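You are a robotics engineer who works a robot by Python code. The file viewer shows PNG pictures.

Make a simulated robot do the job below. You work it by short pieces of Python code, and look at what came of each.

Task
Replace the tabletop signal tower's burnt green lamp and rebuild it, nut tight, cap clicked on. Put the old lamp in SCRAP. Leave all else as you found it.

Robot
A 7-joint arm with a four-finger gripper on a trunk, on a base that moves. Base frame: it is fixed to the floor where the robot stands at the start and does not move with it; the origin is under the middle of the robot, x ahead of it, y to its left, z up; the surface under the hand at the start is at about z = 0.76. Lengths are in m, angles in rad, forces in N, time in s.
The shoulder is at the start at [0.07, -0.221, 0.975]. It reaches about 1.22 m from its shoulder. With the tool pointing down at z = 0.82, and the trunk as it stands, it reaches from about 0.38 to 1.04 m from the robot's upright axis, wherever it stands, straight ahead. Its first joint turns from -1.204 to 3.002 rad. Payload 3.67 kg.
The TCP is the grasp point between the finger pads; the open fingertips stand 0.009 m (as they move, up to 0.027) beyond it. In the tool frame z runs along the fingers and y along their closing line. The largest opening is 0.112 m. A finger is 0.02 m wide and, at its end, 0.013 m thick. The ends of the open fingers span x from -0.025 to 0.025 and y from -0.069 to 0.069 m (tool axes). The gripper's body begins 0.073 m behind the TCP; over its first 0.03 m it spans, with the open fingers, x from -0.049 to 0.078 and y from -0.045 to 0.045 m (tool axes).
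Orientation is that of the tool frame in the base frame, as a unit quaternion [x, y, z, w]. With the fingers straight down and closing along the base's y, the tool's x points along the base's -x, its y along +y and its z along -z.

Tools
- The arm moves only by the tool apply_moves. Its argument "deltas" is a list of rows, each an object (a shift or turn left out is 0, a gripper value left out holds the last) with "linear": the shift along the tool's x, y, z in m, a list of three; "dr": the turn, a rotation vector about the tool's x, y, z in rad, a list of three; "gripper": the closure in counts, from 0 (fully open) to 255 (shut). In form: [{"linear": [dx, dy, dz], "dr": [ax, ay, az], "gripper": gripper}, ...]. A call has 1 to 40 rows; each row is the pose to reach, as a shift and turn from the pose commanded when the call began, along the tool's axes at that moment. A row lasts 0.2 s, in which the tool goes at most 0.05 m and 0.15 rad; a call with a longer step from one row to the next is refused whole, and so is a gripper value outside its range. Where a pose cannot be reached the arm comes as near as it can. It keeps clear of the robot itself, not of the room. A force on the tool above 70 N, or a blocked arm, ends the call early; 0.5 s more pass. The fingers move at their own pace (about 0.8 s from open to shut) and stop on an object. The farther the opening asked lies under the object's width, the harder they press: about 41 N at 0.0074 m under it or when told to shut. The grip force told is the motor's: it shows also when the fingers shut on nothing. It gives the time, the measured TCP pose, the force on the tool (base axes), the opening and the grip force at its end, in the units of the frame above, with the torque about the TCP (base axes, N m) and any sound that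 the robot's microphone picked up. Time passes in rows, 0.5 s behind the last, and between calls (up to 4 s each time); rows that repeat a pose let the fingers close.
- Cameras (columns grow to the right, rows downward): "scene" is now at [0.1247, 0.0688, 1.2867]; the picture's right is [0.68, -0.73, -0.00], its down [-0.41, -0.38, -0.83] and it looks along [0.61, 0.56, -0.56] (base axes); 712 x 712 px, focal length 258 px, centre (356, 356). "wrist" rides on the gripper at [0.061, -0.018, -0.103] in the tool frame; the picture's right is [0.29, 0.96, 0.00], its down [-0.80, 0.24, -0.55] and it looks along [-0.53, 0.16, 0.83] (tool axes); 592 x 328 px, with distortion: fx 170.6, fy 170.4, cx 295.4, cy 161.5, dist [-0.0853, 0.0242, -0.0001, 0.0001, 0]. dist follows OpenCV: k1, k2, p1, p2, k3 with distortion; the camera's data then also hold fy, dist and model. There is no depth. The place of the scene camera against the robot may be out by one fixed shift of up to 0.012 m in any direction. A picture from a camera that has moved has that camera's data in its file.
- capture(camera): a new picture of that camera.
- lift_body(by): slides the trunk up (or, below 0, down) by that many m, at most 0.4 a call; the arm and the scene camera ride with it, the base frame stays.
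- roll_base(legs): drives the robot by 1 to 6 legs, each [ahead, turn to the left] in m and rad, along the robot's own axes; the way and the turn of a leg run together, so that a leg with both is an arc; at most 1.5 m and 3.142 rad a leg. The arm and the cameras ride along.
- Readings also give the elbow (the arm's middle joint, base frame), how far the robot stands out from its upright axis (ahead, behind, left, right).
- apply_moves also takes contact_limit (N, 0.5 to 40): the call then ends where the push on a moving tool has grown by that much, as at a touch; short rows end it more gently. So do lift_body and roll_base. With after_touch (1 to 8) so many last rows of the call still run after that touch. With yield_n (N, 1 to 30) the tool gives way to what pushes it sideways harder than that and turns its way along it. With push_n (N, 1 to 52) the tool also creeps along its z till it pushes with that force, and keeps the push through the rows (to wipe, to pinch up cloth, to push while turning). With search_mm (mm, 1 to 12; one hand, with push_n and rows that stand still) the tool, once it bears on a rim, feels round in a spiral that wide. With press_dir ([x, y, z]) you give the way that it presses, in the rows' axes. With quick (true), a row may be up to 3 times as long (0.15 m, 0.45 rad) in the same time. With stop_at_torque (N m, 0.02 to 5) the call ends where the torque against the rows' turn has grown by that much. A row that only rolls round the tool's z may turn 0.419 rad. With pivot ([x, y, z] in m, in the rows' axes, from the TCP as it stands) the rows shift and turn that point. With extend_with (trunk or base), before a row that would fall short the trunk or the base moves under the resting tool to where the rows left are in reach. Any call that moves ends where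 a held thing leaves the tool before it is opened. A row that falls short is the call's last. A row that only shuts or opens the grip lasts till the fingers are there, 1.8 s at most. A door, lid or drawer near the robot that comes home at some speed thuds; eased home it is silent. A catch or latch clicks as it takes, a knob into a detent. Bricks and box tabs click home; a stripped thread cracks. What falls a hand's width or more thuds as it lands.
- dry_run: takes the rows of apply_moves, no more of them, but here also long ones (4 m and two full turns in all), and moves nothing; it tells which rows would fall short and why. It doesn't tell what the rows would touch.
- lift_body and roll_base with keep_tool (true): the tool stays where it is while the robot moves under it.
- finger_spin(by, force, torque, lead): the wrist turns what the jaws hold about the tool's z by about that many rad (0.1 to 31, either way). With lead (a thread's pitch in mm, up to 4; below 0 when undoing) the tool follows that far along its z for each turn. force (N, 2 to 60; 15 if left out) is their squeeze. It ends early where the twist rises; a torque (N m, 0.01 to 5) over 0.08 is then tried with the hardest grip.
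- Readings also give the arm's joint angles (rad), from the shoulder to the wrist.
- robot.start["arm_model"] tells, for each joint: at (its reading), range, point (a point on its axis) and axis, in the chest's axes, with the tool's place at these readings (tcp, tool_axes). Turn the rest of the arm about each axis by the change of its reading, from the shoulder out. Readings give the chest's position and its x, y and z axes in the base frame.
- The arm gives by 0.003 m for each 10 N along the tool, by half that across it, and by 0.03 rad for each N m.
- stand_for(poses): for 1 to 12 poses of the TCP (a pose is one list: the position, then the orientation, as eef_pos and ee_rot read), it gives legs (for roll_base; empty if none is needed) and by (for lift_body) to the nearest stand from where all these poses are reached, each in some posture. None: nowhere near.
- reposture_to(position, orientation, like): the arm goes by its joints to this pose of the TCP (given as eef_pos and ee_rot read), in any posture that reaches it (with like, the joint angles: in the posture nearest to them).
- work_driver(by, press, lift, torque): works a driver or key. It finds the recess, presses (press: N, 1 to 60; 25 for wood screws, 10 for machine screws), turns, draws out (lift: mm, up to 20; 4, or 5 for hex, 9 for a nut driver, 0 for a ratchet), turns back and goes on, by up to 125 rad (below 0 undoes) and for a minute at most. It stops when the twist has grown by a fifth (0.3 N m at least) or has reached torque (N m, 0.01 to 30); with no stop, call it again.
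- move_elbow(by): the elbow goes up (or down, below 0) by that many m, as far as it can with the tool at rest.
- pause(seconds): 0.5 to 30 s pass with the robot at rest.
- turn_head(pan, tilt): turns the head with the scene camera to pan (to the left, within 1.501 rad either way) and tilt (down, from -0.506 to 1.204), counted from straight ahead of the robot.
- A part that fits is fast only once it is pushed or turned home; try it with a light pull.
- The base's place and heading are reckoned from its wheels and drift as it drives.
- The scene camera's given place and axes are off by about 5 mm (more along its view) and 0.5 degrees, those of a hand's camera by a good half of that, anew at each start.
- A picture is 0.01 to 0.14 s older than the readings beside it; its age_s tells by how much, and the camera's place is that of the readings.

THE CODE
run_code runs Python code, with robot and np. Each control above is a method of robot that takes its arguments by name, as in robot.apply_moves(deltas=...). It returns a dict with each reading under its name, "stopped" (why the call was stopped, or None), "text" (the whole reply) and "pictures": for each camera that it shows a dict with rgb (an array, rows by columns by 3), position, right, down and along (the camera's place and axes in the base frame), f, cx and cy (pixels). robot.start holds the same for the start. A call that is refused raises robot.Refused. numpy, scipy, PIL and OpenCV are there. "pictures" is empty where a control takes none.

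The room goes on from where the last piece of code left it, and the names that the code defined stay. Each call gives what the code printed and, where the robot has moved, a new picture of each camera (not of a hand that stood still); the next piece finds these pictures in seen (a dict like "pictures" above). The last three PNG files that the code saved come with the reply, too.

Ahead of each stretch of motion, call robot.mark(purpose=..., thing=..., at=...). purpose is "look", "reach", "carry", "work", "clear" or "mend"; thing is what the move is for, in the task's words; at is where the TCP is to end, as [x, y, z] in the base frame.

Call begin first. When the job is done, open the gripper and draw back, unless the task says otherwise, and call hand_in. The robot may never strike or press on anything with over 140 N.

Request:
begin()

```text
The code runs in /workdir/runs/start0.
t: 0.0
eef_pos: [0.3402, 0.278, 1.1306]
ee_rot: [0.0, 1.0, 0.001, 0.001]
force: [-0.3, 0.3, -0.3]
torque: [0.0, 0.01, 0.0]
finger_gap: 0.1118
finger_force: 0.1
joint angles: [2.171, -0.03, 1.885, 1.792, 2.222, 1.681, -1.185]
elbow: [0.4916, -0.1713, 1.2757]
trunk travel left (down, up): [-0.423, 0.417]
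robot x, y, heading: [-0.0012, -0.0039, -0.005]
stands out: [0.587, 0.28, 0.358, 0.3]
chest position: [-0.0009, 0.0005, 0.9755]
chest axes: [[1.0, 0.0, -0.0002], [0.0, 1.0, 0.0001], [0.0002, -0.0001, 1.0]]
head pan, tilt: [0.747, 0.595]
at 0 s; pictures: scene, wrist
```

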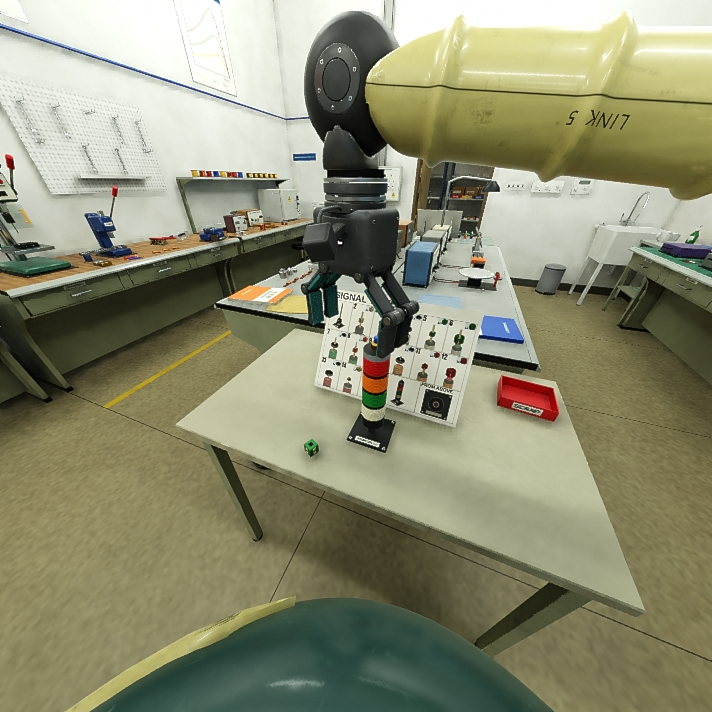

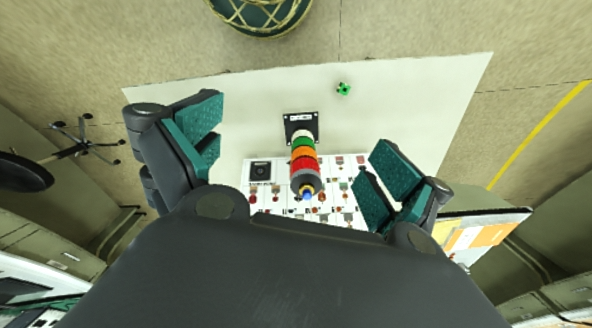

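```python
from PIL import Image
import cv2
s=robot.start
print(s.keys())
for k,v in s['pictures'].items():
    print(k,{a:b for a,b in v.items() if a!='rgb'})
print(s['arm_model'])
sc=s['pictures']['scene']['rgb']
def crop(img,x0,y0,x1,y1,k,name):
    Image.fromarray(img[y0:y1,x0:x1]).resize(((x1-x0)*k,(y1-y0)*k),Image.LANCZOS).save(name)
crop(sc,300,280,490,470,6,'a.png')
crop(s['pictures']['wrist']['rgb'],220,70,400,240,6,'b.png')
```

```text
dict_keys(['stopped', 'text', 't', 'eef_pos', 'ee_rot', 'force', 'torque', 'finger_gap', 'finger_force', 'joint angles', 'elbow', 'trunk travel left (down, up)', 'robot x, y, heading', 'stands out', 'chest position', 'chest axes', 'head pan, tilt', 'pictures', 'arm_model'])
scene {'position': array([0.1247, 0.0688, 1.2867]), 'right': array([ 6.792e-01, -7.339e-01, -2.000e-04]), 'down': array([-0.4117, -0.3809, -0.8279]), 'along': array([ 0.6075,  0.5624, -0.5609]), 'f': 257.6, 'cx': 356.0, 'cy': 356.0, 'age_s': 0.035}
wrist {'position': array([0.2788, 0.2613, 1.2325]), 'right': array([-2.889e-01,  9.574e-01, -8.000e-04]), 'down': array([0.7972, 0.241 , 0.5535]), 'along': array([ 0.5301,  0.1593, -0.8328]), 'f': 170.6, 'cx': 295.4, 'cy': 161.5, 'fy': 170.4, 'dist': array([-0.0853,  0.0242, -0.0001,  0.0001,  0.    ]), 'model': 'radial', 'age_s': 0.023}
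{'at': [2.17049, -0.03054, 1.88496, 1.79176, 2.2225, 1.6804, -1.18455], 'range': [[-1.15192, 2.96706], [-0.40143, 2.56563], [-2.56563, 2.56563], [0.03491, 2.51327], [-2.86234, 2.86234], [-2.00713, 2.00713], [-3.00197, 3.00197]], 'point': [[0.0699, -0.1361, 0.0001], [0.0699, -0.2214, 0.0001], [0.1986, -0.2166, 0.0881], [0.4916, -0.1708, 0.3023], [0.462, -0.0206, 0.3411], [0.3398, 0.2799, 0.3767], [0.3398, 0.2799, 0.3217]], 'axis': [[0.0, -1.0, 0.0001], [0.5645, -0.0001, -0.8254], [0.825, 0.0305, 0.5643], [-0.5291, -0.3089, 0.7903], [-0.3744, 0.9208, 0.1092], [-0.9264, -0.3766, 0.0], [0.0, -0.0001, -1.0]], 'slides': [False, False, False, False, False, False, False], 'tcp': [0.3398, 0.2799, 0.1552], 'tool_axes': [[-1.0, 0.0, 0.0], [0.0, 1.0, -0.0001], [0.0, -0.0001, -1.0]]}
at 0 s; pictures: a.png, b.png
```

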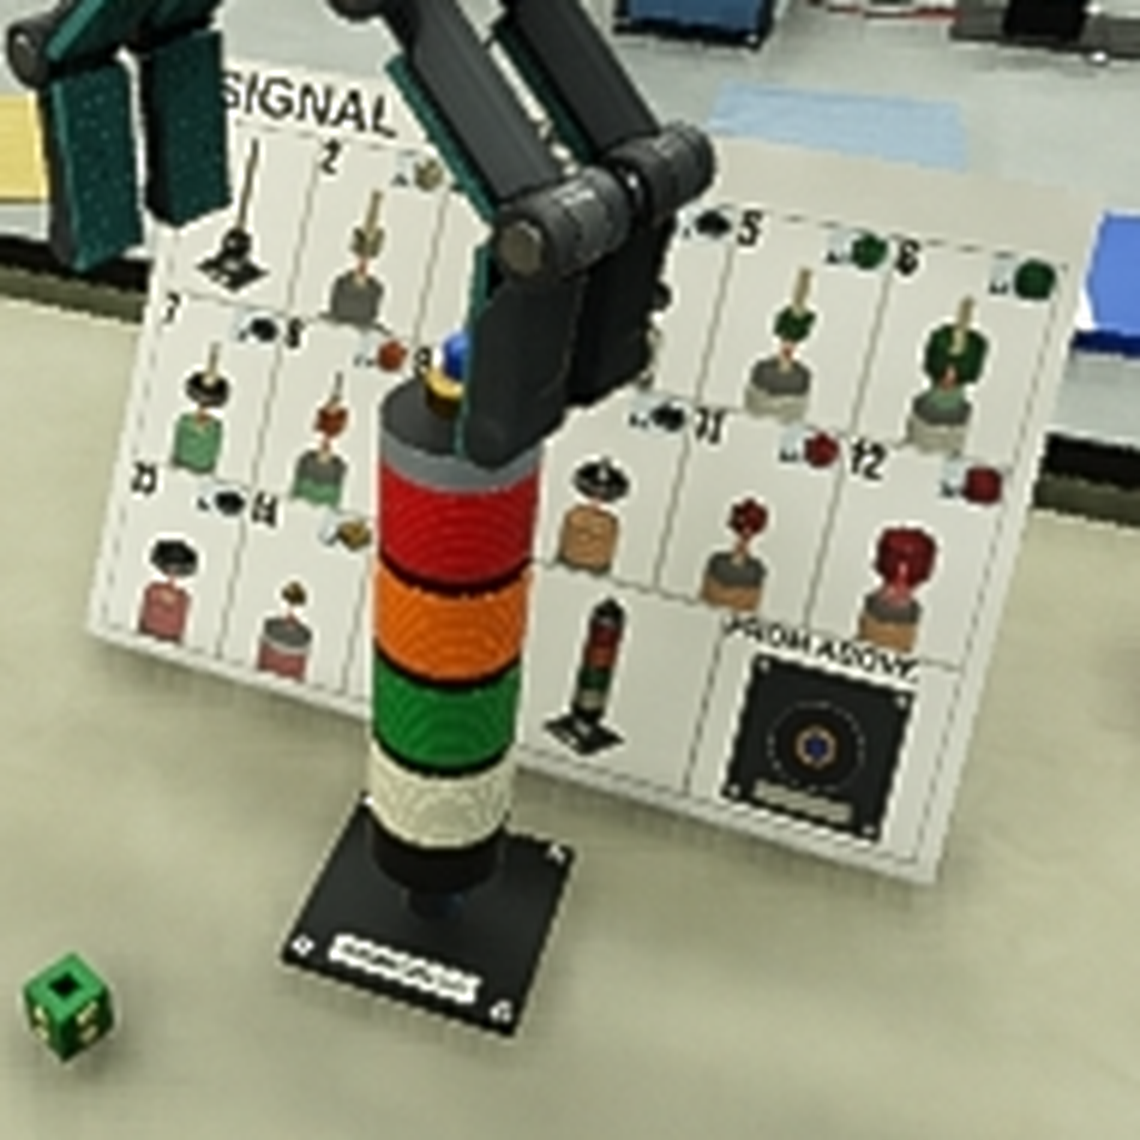

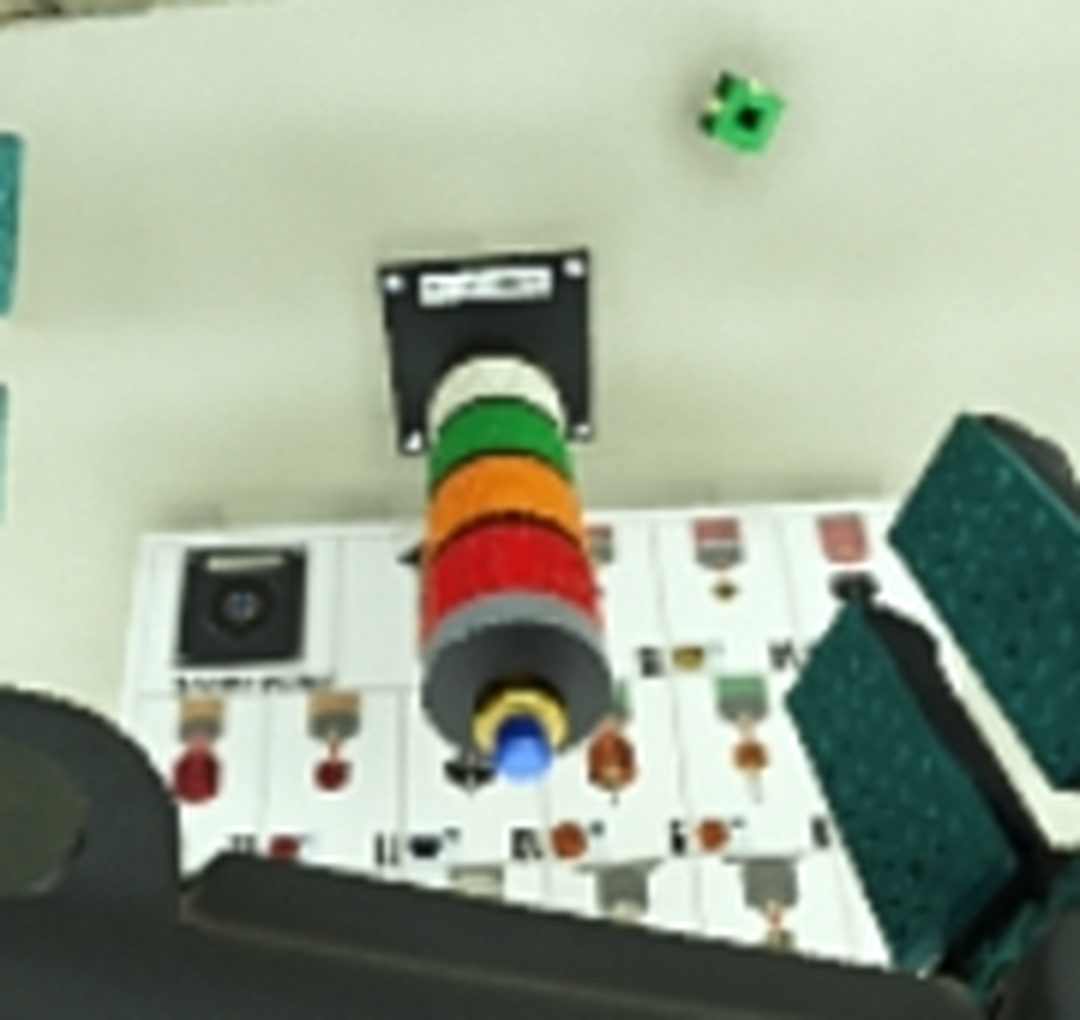

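```python
from scipy.spatial.transform import Rotation as Rot
def ray(c,u,v):
    if 'dist' in c:
        K=np.array([[c['f'],0,c['cx']],[0,c['fy'],c['cy']],[0,0,1]])
        p=cv2.undistortPointsIter(np.array([[[u,v]]],float),K,np.array(c['dist']),None,None,(cv2.TERM_CRITERIA_COUNT|cv2.TERM_CRITERIA_EPS,100,1e-9))[0,0]
    else:
        p=[(u-c['cx'])/c['f'],(v-c['cy'])/c['f']]
    d=p[0]*np.array(c['right'])+p[1]*np.array(c['down'])+np.array(c['along'])
    return np.array(c['position']),d/np.linalg.norm(d)
def proj(c,P):
    P=np.atleast_2d(P)-np.array(c['position'])
    x=P@np.array(c['right']);y=P@np.array(c['down']);z=P@np.array(c['along'])
    x=x/z;y=y/z
    if 'dist' in c:
        k1,k2,p1,p2,k3=c['dist'];r2=x*x+y*y;g=1+k1*r2+k2*r2*r2+k3*r2**3
        x,y=x*g+2*p1*x*y+p2*(r2+2*x*x),y*g+p1*(r2+2*y*y)+2*p2*x*y
        return np.c_[c['f']*x+c['cx'],c['fy']*y+c['cy']]
    return np.c_[c['f']*x+c['cx'],c['f']*y+c['cy']]
def onz(c,u,v,z):
    o,d=ray(c,u,v);return o+d*(z-o[2])/d[2]
def tri(obs):
    A=np.zeros((3,3));b=np.zeros(3);rs=[ray(*o) for o in obs]
    for o,d in rs:
        M=np.eye(3)-np.outer(d,d);A+=M;b+=M@o
    P=np.linalg.solve(A,b)
    return P,[float(np.linalg.norm(np.cross(P-o,d))) for o,d in rs]
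np.set_printoptions(precision=4,suppress=True)
S0=s['pictures']['scene'];W0=s['pictures']['wrist']
a=lambda x,y:(S0,300+x/6-.5,280+y/6-.5)
b=lambda x,y:(W0,220+x/6-.5,70+y/6-.5)
for n,p,q in [('lamp top',a(65,985),b(750,118)),('screw FL',a(301,944),b(574,266)),('screw FR',a(501,1011),b(394,284)),('screw BR',a(556,852),b(412,441)),('cap',a(463,345),b(521,755)),('board BR',a(935,880),b(140,536)),('abv',a(817,746),b(241,604))]:
    print(n,*tri([p,q]))
for n,p in [('t1',(177,425)),('t2',(644,611)),('t3',(555,381)),('bin1',(497,405)),('bin2',(555,421))]:
    print(n,onz(S0,*p,0.76))
print(tri([(S0,177,425),(W0,493,52)]),tri([(S0,644,611),(W0,122,88)]))
crop(sc,480,360,580,440,10,'a.png')
crop(sc,280,410,410,470,9,'b.png')
```

```text
lamp top [0.3207 0.3929 0.8053] [0.003282271678786859, 0.003282271678786894]
screw FL [0.4034 0.3511 0.787 ] [0.0028329919117300074, 0.00283299191173008]
screw FR [0.4375 0.2774 0.7786] [0.0026951204192355656, 0.0026951204192355517]
screw BR [0.5103 0.3059 0.7849] [0.0033480118397849804, 0.0033480118397850034]
cap [0.4629 0.3323 1.0388] [0.003687252200942679, 0.003687252200942736]
board BR [0.6097 0.1831 0.7789] [0.0031303484310912333, 0.003130348431091228]
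abv [0.6107 0.2445 0.8143] [0.0030425664050823613, 0.0030425664050824576]
t1 [0.1417 0.7219 0.76  ]
t2 [ 0.4907 -0.1735  0.76  ]
t3 [1.0216 0.0347 0.76  ]
bin1 [0.7852 0.1335 0.76  ]
bin2 [ 0.8281 -0.0001  0.76  ]
(array([0.1398, 0.6945, 0.7852]), [0.0026963949295065602, 0.0026963949295065784]) (array([ 0.4844, -0.1695,  0.7661]), [0.0018144527166157425, 0.0018144527166156625])
at 0 s; pictures: a.png, b.png
```

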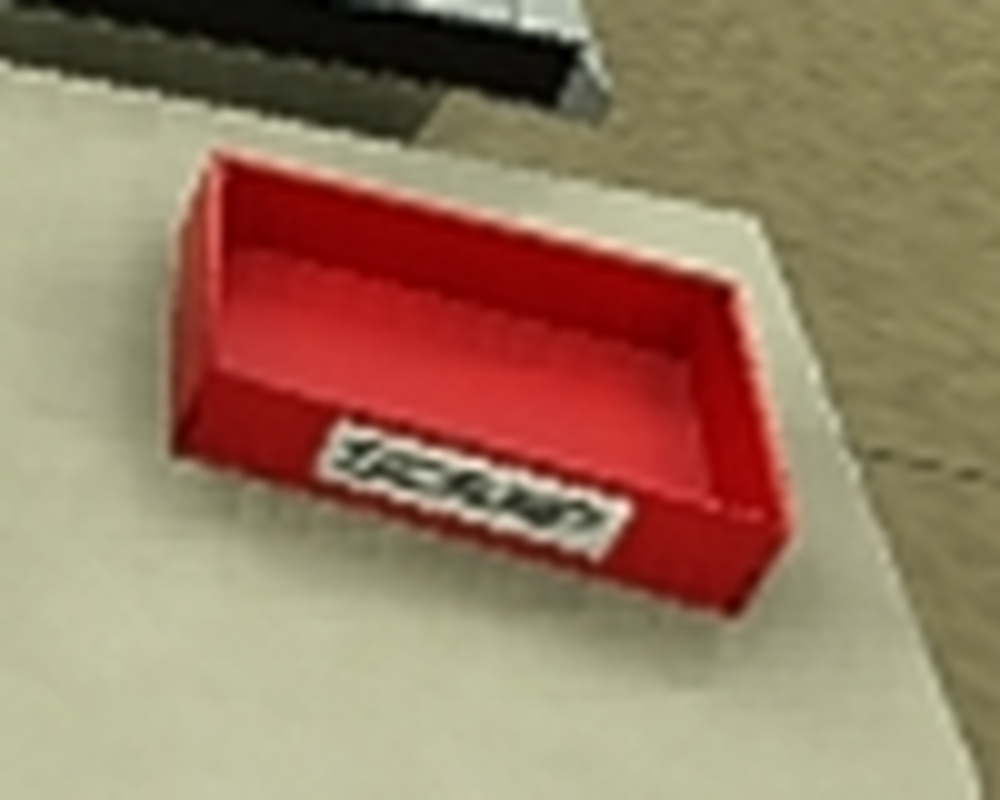

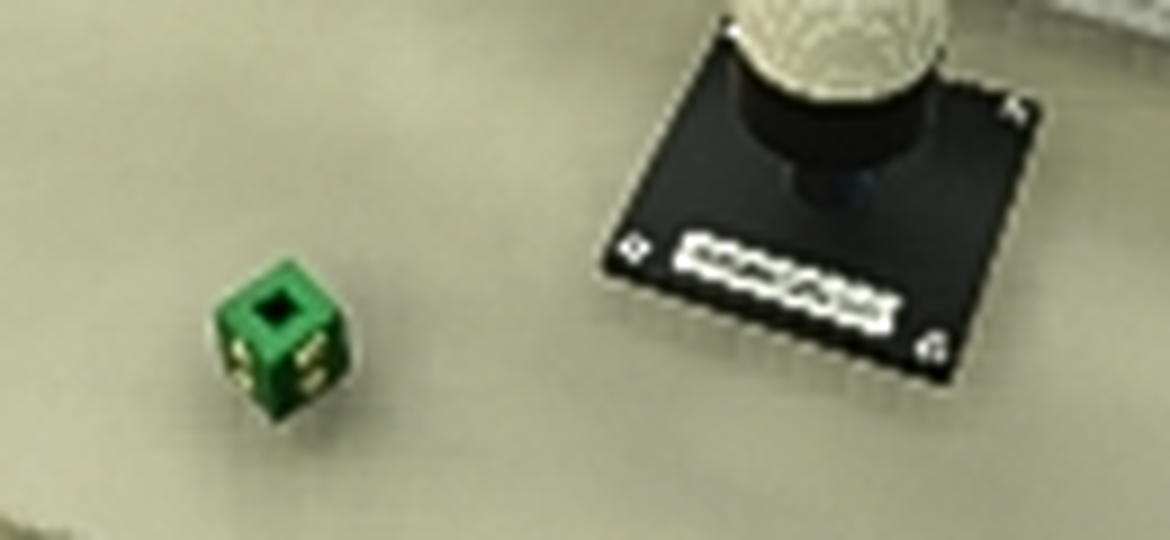

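```python
import time
def cap(cam,n=1):
    ims=[]
    for i in range(n):
        r=robot.capture(camera=cam);c=r['pictures'][cam];ims.append(c['rgb'].astype(float))
    c=dict(c);c['std']=float(np.std(ims,0).mean());c['rgb']=np.clip(np.mean(ims,0)+.5,0,255).astype(np.uint8)
    c['r']={k:v for k,v in r.items() if k!='pictures'}
    return c
t=time.time()
S0=cap('scene',6);W0=cap('wrist',6)
print(time.time()-t,S0['std'],W0['std'],S0['r'])
print(S0['position'],W0['position'])
crop(S0['rgb'],310,285,400,400,10,'a.png')
crop(S0['rgb'],380,305,485,435,9,'b.png')
crop(W0['rgb'][::-1,::-1],200,85,370,200,7,'c.png')
```

```text
6.417313575744629 0.6765821051863218 4.77776120830113 {'stopped': None, 'text': 'taken', 'taken': ''}
[0.1247 0.0688 1.2867] [0.2788 0.2613 1.2325]
at 0 s; pictures: a.png, b.png, c.png
```

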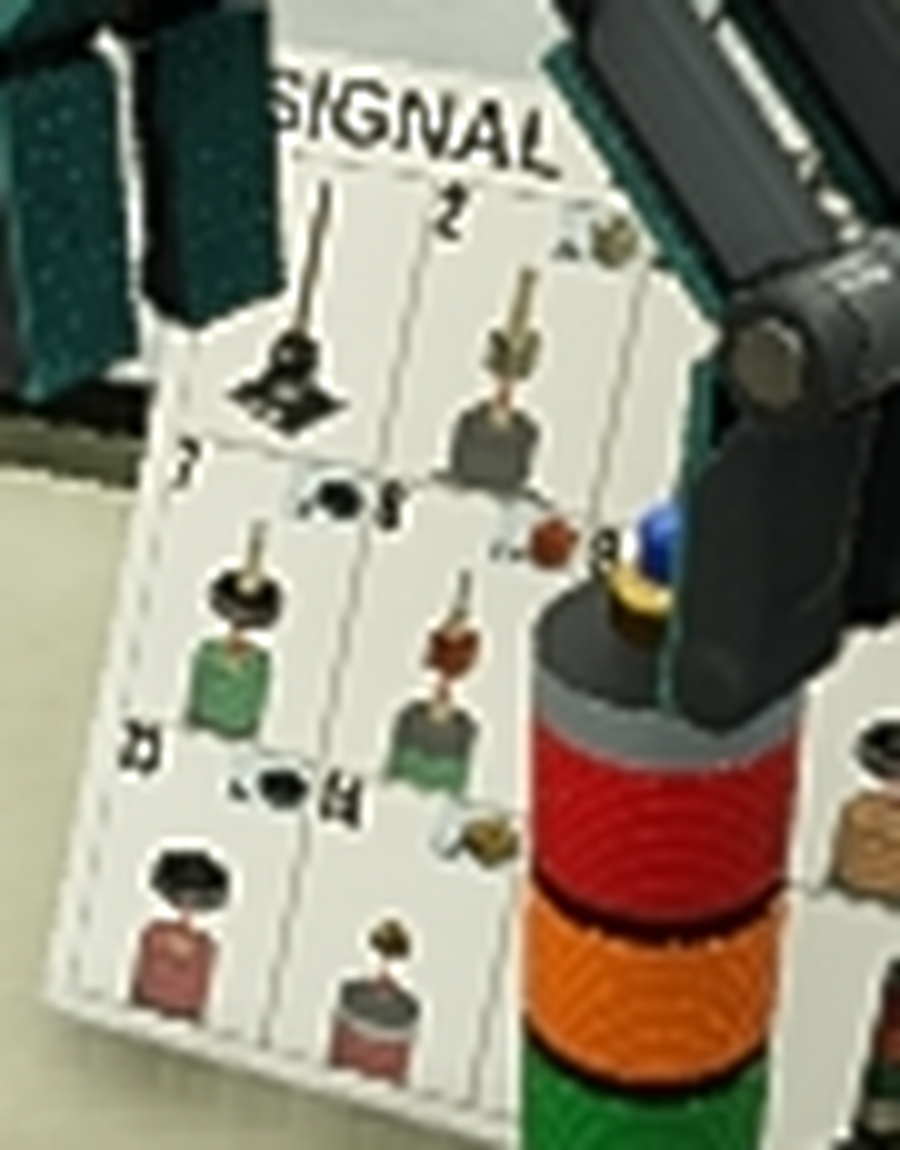

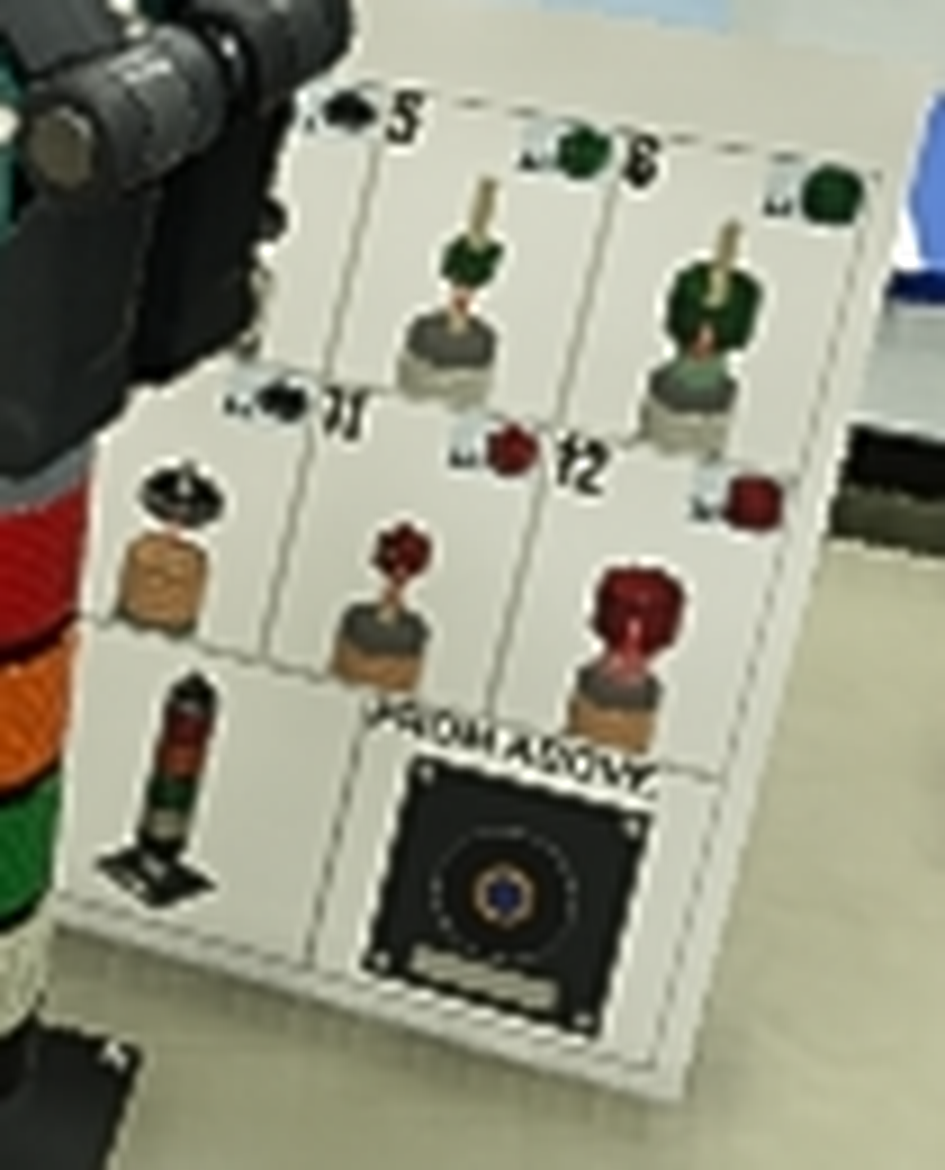

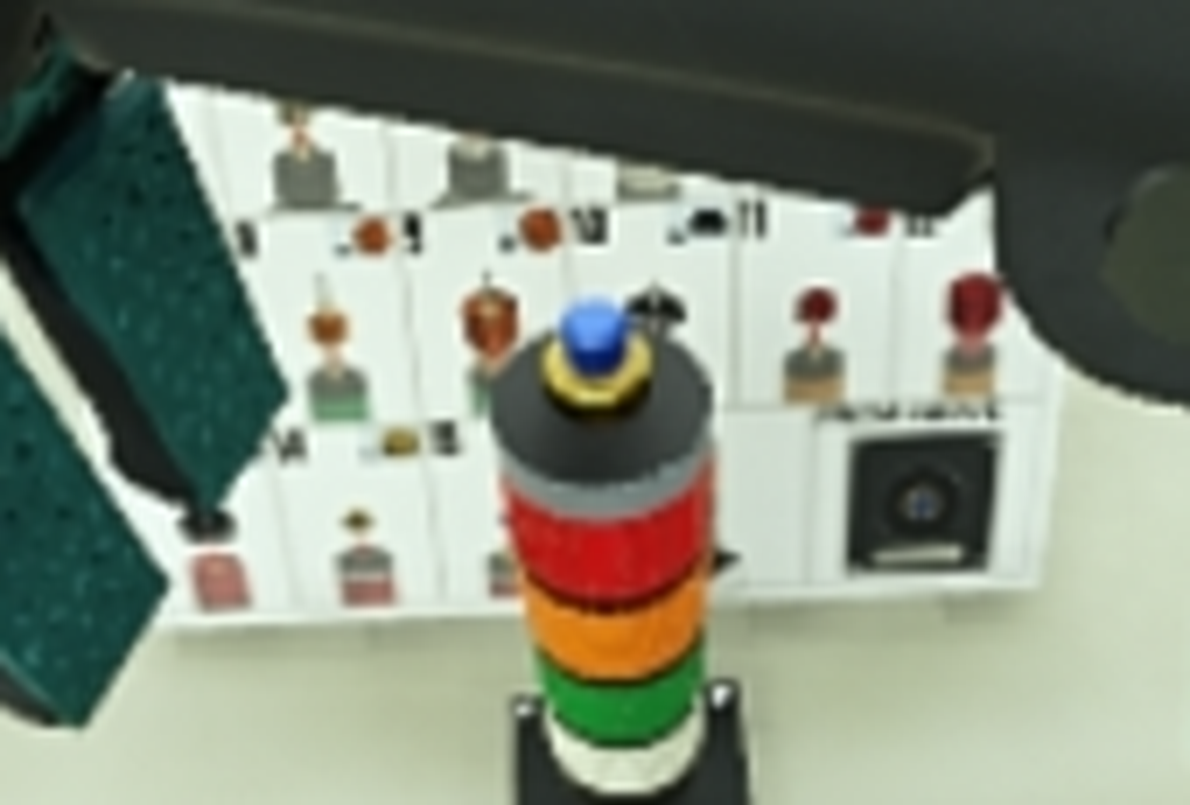

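```python
from PIL import ImageDraw
def zoom(c,x0,y0,x1,y1,k,name,pts=None,lines=None,gam=1.0):
    a=c['rgb'][y0:y1,x0:x1]
    if gam!=1: a=(255*(a/255.)**gam).astype(np.uint8)
    im=Image.fromarray(a).resize(((x1-x0)*k,(y1-y0)*k),Image.BICUBIC);d=ImageDraw.Draw(im)
    T=lambda p:((p[0]+.5-x0)*k,(p[1]+.5-y0)*k)
    if pts is not None:
        for p in pts:
            u,v=T(p);d.line([u-5,v,u+5,v],fill=(255,0,255));d.line([u,v-5,u,v+5],fill=(255,0,255))
    for L in (lines or []):
        d.line([T(p) for p in L],fill=(0,255,255))
    im.save(name)
p0=np.array(s['eef_pos']);R0=Rot.from_quat(s['ee_rot']).as_matrix()
tips=np.array([[x,y,0.009] for y in(-.056,.056) for x in(.025,.005,-.005,-.025)])
P=p0+tips@R0.T
print(proj(W0,P));print(proj(S0,P))
zoom(W0,115,80,255,220,8,'a.png',proj(W0,P),gam=.7)
zoom(W0,330,115,470,255,8,'b.png',proj(W0,P),gam=.7)
zoom(S0,290,190,430,370,6,'c.png',proj(S0,P),gam=.6)
```

```text
[[219.9184  95.7211]
 [217.9834 124.2217]
 [217.2357 136.7709]
 [216.0776 158.9704]
 [375.7817 141.4325]
 [362.641  162.9744]
 [356.6975 172.5955]
 [345.9261 189.835 ]]
[[370.8526 356.0203]
 [381.6734 349.0767]
 [386.7692 345.8068]
 [396.3902 339.6331]
 [309.0076 325.1409]
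 [320.0173 320.3915]
 [325.2556 318.1318]
 [335.2407 313.8244]]
at 0 s; pictures: a.png, b.png, c.png
```

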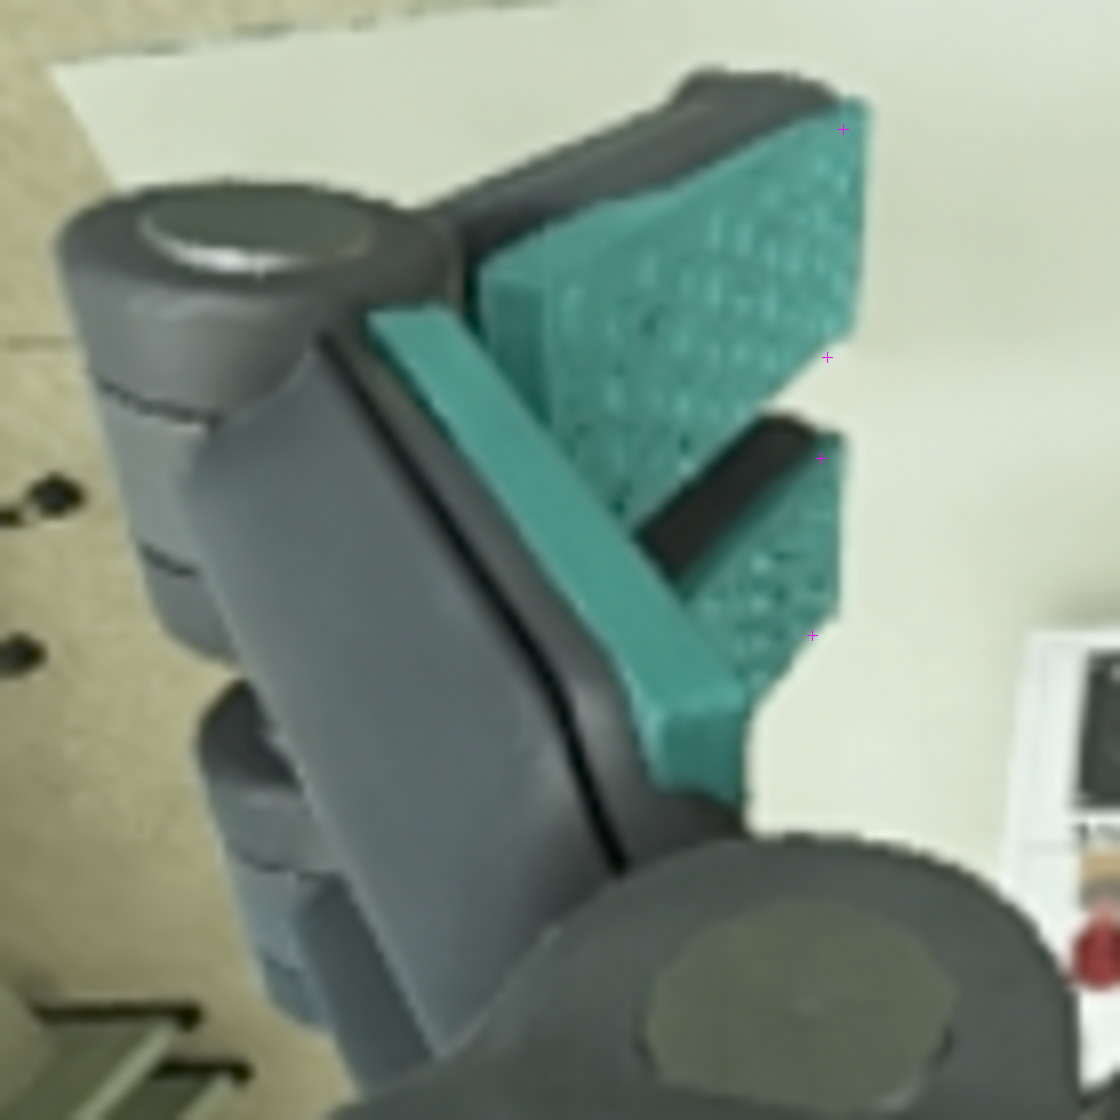

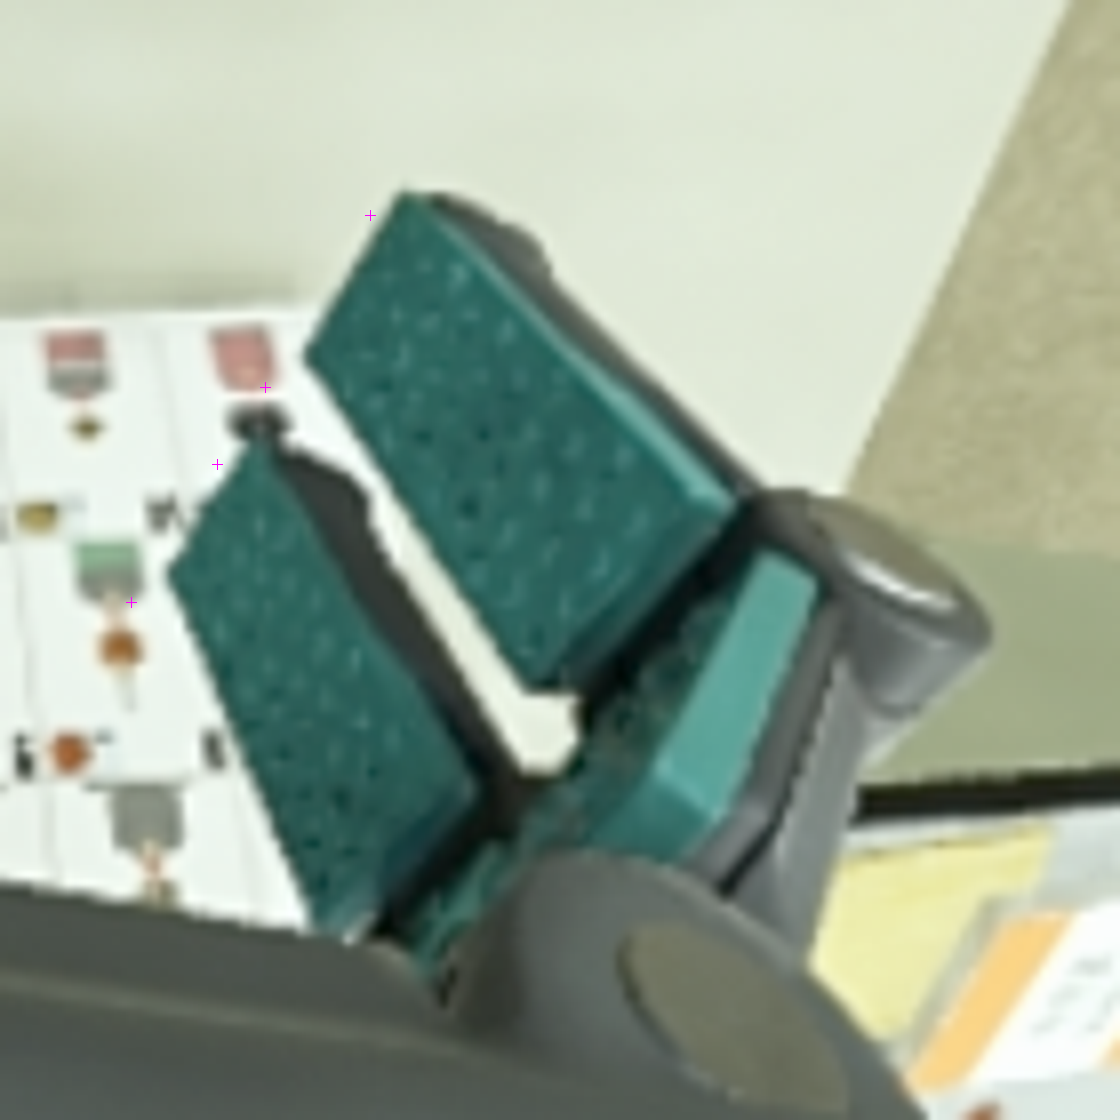

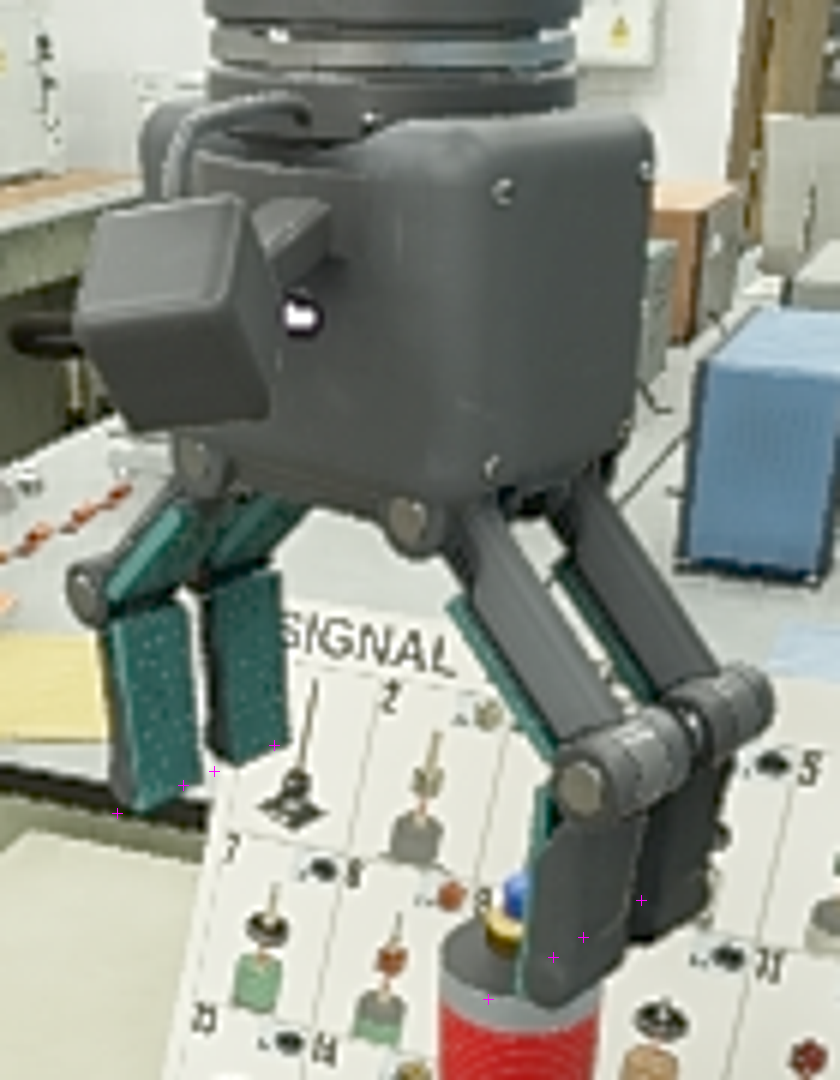

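```python
from scipy.optimize import least_squares
def Z(x0,y0,k): return lambda x,y:(x0+x/k-.5,y0+y/k-.5)
def corr(c,e):
    # e: shift (cam axes) and rotvec (cam axes)
    c=dict(c);M=np.c_[c['right'],c['down'],c['along']]
    U,_,Vt=np.linalg.svd(M);M=U@Vt
    c['position']=np.array(c['position'])+M@e[:3]
    M=M@Rot.from_rotvec(e[3:6]).as_matrix()
    c['right'],c['down'],c['along']=M.T
    return c
za,zb,zc=Z(115,80,8),Z(330,115,8),Z(290,190,6)
ow=np.array([za(872,103),za(853,333),za(846,436),za(838,612),zb(407,187),zb(303,355),zb(255,436),zb(166,574)])
os_=np.array([zc(520,995),zc(137,812),zc(202,783),zc(232,768),zc(290,745)])
pairs=[('lamp top',a(65,985),b(750,118)),('screw FL',a(301,944),b(574,266)),('screw FR',a(501,1011),b(394,284)),('screw BR',a(556,852),b(412,441)),('board BR',a(935,880),b(140,536)),('abv',a(817,746),b(241,604)),('t1',(0,176.5,425),(0,493,52)),('t2',(0,644,611),(0,121,87.7))]
def res(x):
    cw=corr(W0,x[:6]);cs=corr(S0,x[6:12]);Q=x[12:].reshape(-1,3)
    r=[(proj(cw,P)-ow).ravel()/.4,(proj(cs,P[[0,4,5,6,7]])-os_).ravel()/.6,x[:3]/.003,x[3:6]/.005,x[6:9]/.008,x[9:12]/.008]
    for q,(n,u,v) in zip(Q,pairs):
        r+=[(proj(cs,q)[0]-u[1:])/.5,(proj(cw,q)[0]-v[1:])/.5]
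    r.append(np.array([Q[1,2]-Q[2,2],Q[2,2]-Q[3,2],Q[6,2]-Q[7,2]])/.0005)
    return np.concatenate(r)
x0=np.r_[np.zeros(12),np.concatenate([tri([(S0,*u[1:]),(W0,*v[1:])])[0] for n,u,v in pairs])]
f=least_squares(res,x0,x_scale=.001);EW=f.x[:6];ES=f.x[6:12]
print(EW,ES,f.cost);print(f.fun[:26])
for q,pp in zip(f.x[12:].reshape(-1,3),pairs):print(pp[0],q)
cw=corr(W0,EW);cs=corr(S0,ES)
print(tri([(cs,*a(465,345)[1:]),(cw,*b(521,757)[1:])]))
zoom(W0,270,105,345,210,10,'a.png',gam=.7)
zoom(S0,340,325,410,460,8,'b.png',gam=.7)
```

```text
[-0.0028  0.0021  0.0011 -0.0024 -0.0027  0.0085] [-0.0071  0.002   0.0013  0.0047  0.0067 -0.0005] 13.000063253007337
[-0.3708 -1.1571  0.5116 -0.2073  0.7353 -0.3502  0.1775  1.2937  0.2642
 -1.5002 -0.644   1.1075 -0.7583  0.4029 -0.3446  1.3604 -1.2172  0.2709
 -0.1324 -0.1133 -0.0126  0.1113  0.2954  0.5548  0.645  -0.1485]
lamp top [0.3234 0.3953 0.803 ]
screw FL [0.4054 0.352  0.7874]
screw FR [0.435  0.2764 0.7874]
screw BR [0.5109 0.3059 0.7874]
board BR [0.6027 0.1829 0.7893]
abv [0.6028 0.2427 0.8253]
t1 [0.1418 0.7098 0.7741]
t2 [ 0.4782 -0.1637  0.7741]
(array([0.458 , 0.3288, 1.0449]), [0.0001471681987791975, 0.00014716819877914398])
at 0 s; pictures: a.png, b.png
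```

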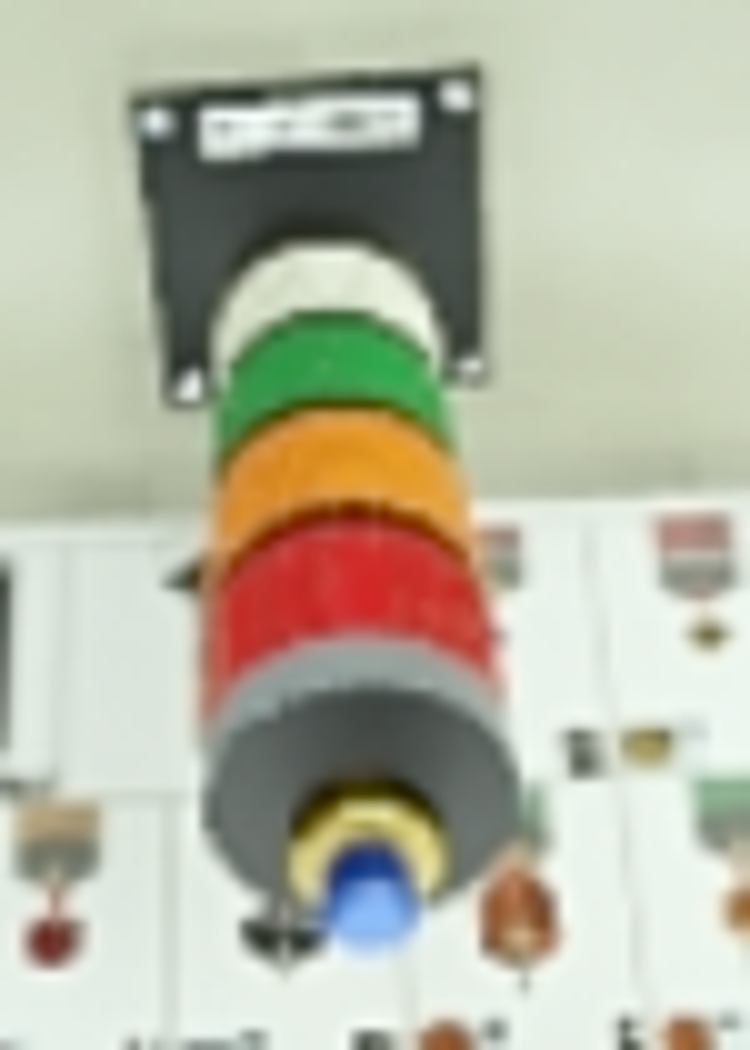

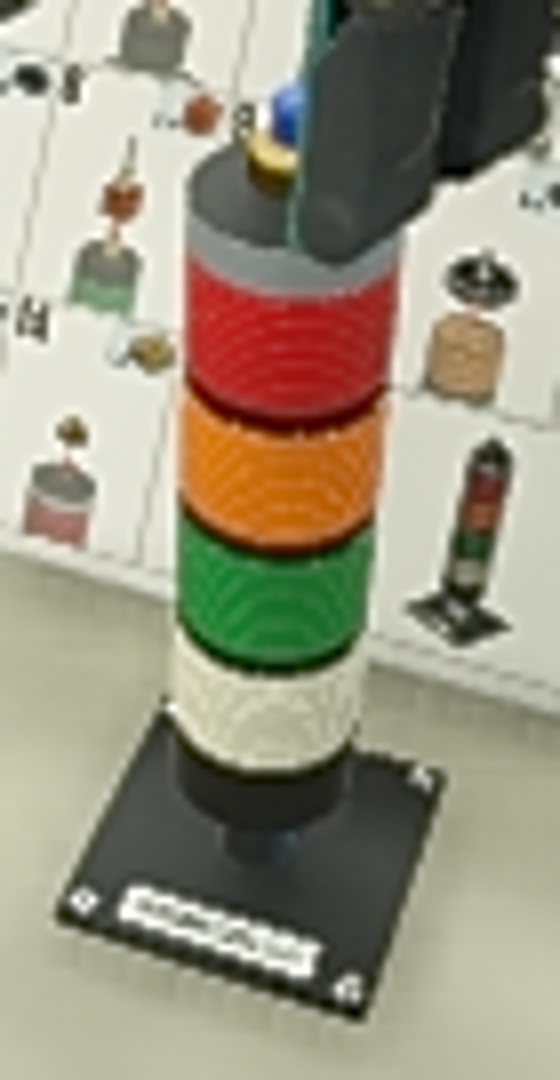

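```python
PSI=0.372
RD=np.diag([-1.,1,-1])
def Ry(yaw): return Rot.from_euler('z',yaw).as_matrix()@RD
def camM(c):
    U,_,Vt=np.linalg.svd(np.c_[c['right'],c['down'],c['along']]);return U@Vt
MP=np.array([0.061,-0.0184,-0.1028])
M0=RD.T@camM(W0)
al=M0[:,2];rt=np.cross([0,0,1.],al);rt/=np.linalg.norm(rt);rt*=np.sign(rt@M0[:,0])
MR=np.c_[rt,np.cross(al,rt),al]
def toolof(c):
    R=camM(c)@MR.T;return np.array(c['position'])-R@MP,R
print(toolof(W0))
class St: pass
st=St();st.p=np.array([0.34,0.28,1.13]);st.R=RD.copy();st.g=0
LOG=[]
def rows_of(poses):
    out=[]
    for p,R,g in poses:
        d={'linear':(st.R.T@(p-st.p)).tolist(),'dr':Rot.from_matrix(st.R.T@R).as_rotvec().tolist()}
        if g is not None:d['gripper']=float(g)
        out.append(d)
    return out
def tilt(R):
    yaw=np.arctan2(-R[1,0],-R[0,0]);return np.r_[Rot.from_matrix(R@Ry(yaw).T).as_rotvec()[:2],yaw]
def show(r,tag=''):
    c=r['pictures'].get('wrist') or robot.capture(camera='wrist')['pictures']['wrist']
    p,R=toolof(c);st.mp,st.mR=p,R;st.r=r
    LOG.append((tag,st.p.copy(),st.R.copy(),p,R,r))
    print(tag,'t',r['t'],'cmd',st.p,'cam',p,'eef',r['eef_pos'],'tilt',tilt(R),'\n    F',r['force'],'T',r['torque'],'gap',r['finger_gap'],r['finger_force'],'stop',r['stopped'],{k:v for k,v in r.items() if k not in s and k!='pictures'})
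def run(poses,tag='',**kw):
    r=robot.apply_moves(deltas=rows_of(poses),**kw)
    st.p,st.R=poses[-1][0].copy(),poses[-1][1].copy()
    for q in poses:
        if q[2] is not None: st.g=q[2]
    show(r,tag);return r
def path(wps,R1=None,g=None,v=0.04,acc=0.014,rad=0.03,gwin=(0.0,0.8),rwin=(0,1),vend=None,p0=None,R0=None):
    # rounded polyline with a smooth speed profile; v, acc per row
    p0=st.p if p0 is None else p0;R0=st.R if R0 is None else R0
    R1=R0 if R1 is None else R1
    W=[np.array(p0)]+[np.array(w,float) for w in wps];pts=[W[0]]
    rads=rad if np.ndim(rad) else [rad]*len(W)
    for i in range(1,len(W)-1):
        A,B,C=W[i-1],W[i],W[i+1];la,lc=np.linalg.norm(A-B),np.linalg.norm(C-B)
        ra=min(rads[i-1],la*(1 if i==1 else .5));rc=min(rads[i-1],lc*(1 if i==len(W)-2 else .5))
        a_,c_=B+(A-B)/la*ra,B+(C-B)/lc*rc
        for t in np.linspace(0,1,15):pts.append((1-t)**2*a_+2*t*(1-t)*B+t*t*c_)
    pts.append(W[-1]);pts=np.array(pts)
    L=np.r_[0,np.cumsum(np.linalg.norm(np.diff(pts,axis=0),axis=1))];T=L[-1]
    rv=Rot.from_matrix(R0.T@R1).as_rotvec()
    vv=min(v,np.sqrt(max(T,1e-9)*acc));ta=vv/acc;tt=T/vv+ta
    n=int(max(np.ceil(tt),2,np.ceil(np.linalg.norm(rv)*1.55/0.14/(rwin[1]-rwin[0]))))
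    out=[]
    for i in range(1,n+1):
        t=tt*i/n
        sd=.5*acc*t*t if t<ta else (T-.5*acc*(tt-t)**2 if t>tt-ta else .5*acc*ta*ta+vv*(t-ta))
        p=np.array([np.interp(sd,L,pts[:,k]) for k in range(3)])
        u=np.clip((i/n-rwin[0])/(rwin[1]-rwin[0]),0,1);u=u*u*(3-2*u)
        gg=None if g is None or i/n<gwin[0] else g
        out.append((p,R0@Rot.from_rotvec(rv*u).as_matrix(),gg))
    return out
tgt=[0.459,0.330,1.098]
ps=path([tgt],Ry(PSI),g=160)
print(len(ps),robot.dry_run(deltas=rows_of(ps))['text'])
robot.mark(purpose='reach',thing='cap',at=[0.459,0.330,1.063])
r=run(ps,'over cap');print(r['text'])
```

```text
(array([0.3398, 0.2797, 1.1297]), array([[-1.    , -0.0012,  0.0002],
       [-0.0012,  1.    , -0.0007],
       [-0.0002, -0.0007, -1.    ]]))
7 every row is in reach
over cap t 1.9 cmd [0.459 0.33  1.098] cam [0.4574 0.3303 1.0977] eef [0.4587, 0.3307, 1.0982] tilt [-0.0044  0.0023  0.3685] 
    F [0.0, 0.2, 0.7] T [-0.01, 0.0, 0.02] gap 0.0414 0.2 stop None {"joints allow a turn about the tool's z of": [5.236, -1.222]}
t: 1.9
eef_pos: [0.4587, 0.3307, 1.0982]
ee_rot: [-0.184, 0.983, -0.002, -0.002]
force: [0.0, 0.2, 0.7]
torque: [-0.01, 0.0, 0.02]
finger_gap: 0.0414
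finger_force: 0.2
joint angles: [2.082, -0.091, 1.784, 1.574, 2.089, 1.716, -1.754]
elbow: [0.5164, -0.1363, 1.2342]
joints allow a turn about the tool's z of: [5.236, -1.222]
trunk travel left (down, up): [-0.423, 0.417]
robot x, y, heading: [-0.0012, -0.0039, -0.005]
stands out: [0.602, 0.28, 0.379, 0.3]
chest position: [-0.001, 0.0006, 0.976]
chest axes: [[1.0, 0.0, 0.0], [0.0, 1.0, 0.0], [0.0, 0.0, 1.0]]
head pan, tilt: [0.747, 0.595]
at 2 s; pictures: scene, wrist
```

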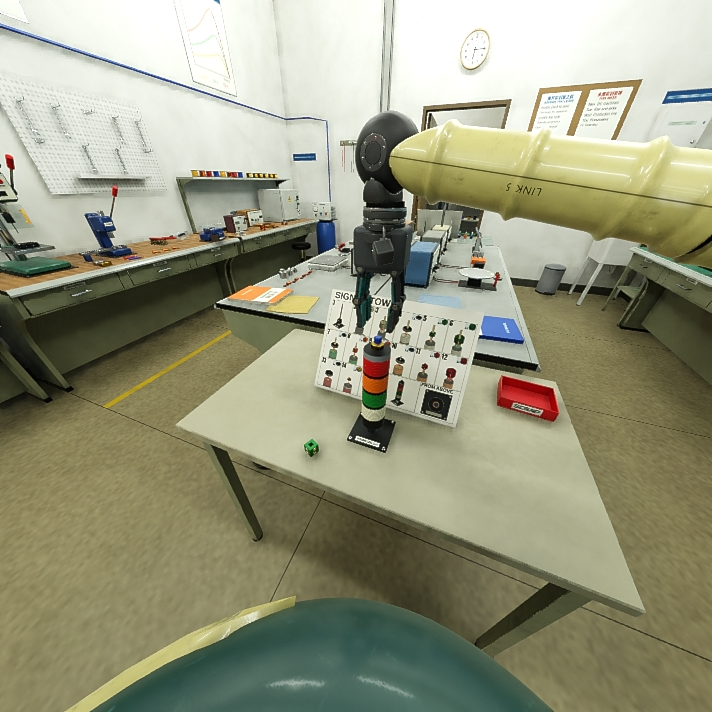

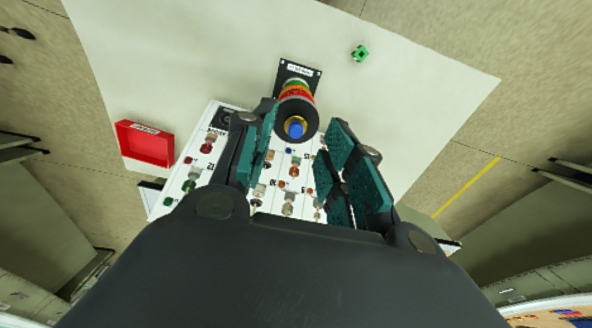

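```python
S1=cap('scene',2);W1=cap('wrist',6)
print(toolof(W1)[0],tilt(toolof(W1)[1]),toolof(seen['wrist'])[0])
zoom(W1,250,50,350,180,9,'a.png',gam=.7)
zoom(S1,345,280,415,400,9,'b.png',gam=.7)
zoom(W1,105,30,385,230,4,'c.png',gam=.9)
```

```text
[0.4574 0.3303 1.0977] [-0.0044  0.0023  0.3685] [0.4574 0.3303 1.0977]
at 2 s; pictures: a.png, b.png, c.png
```

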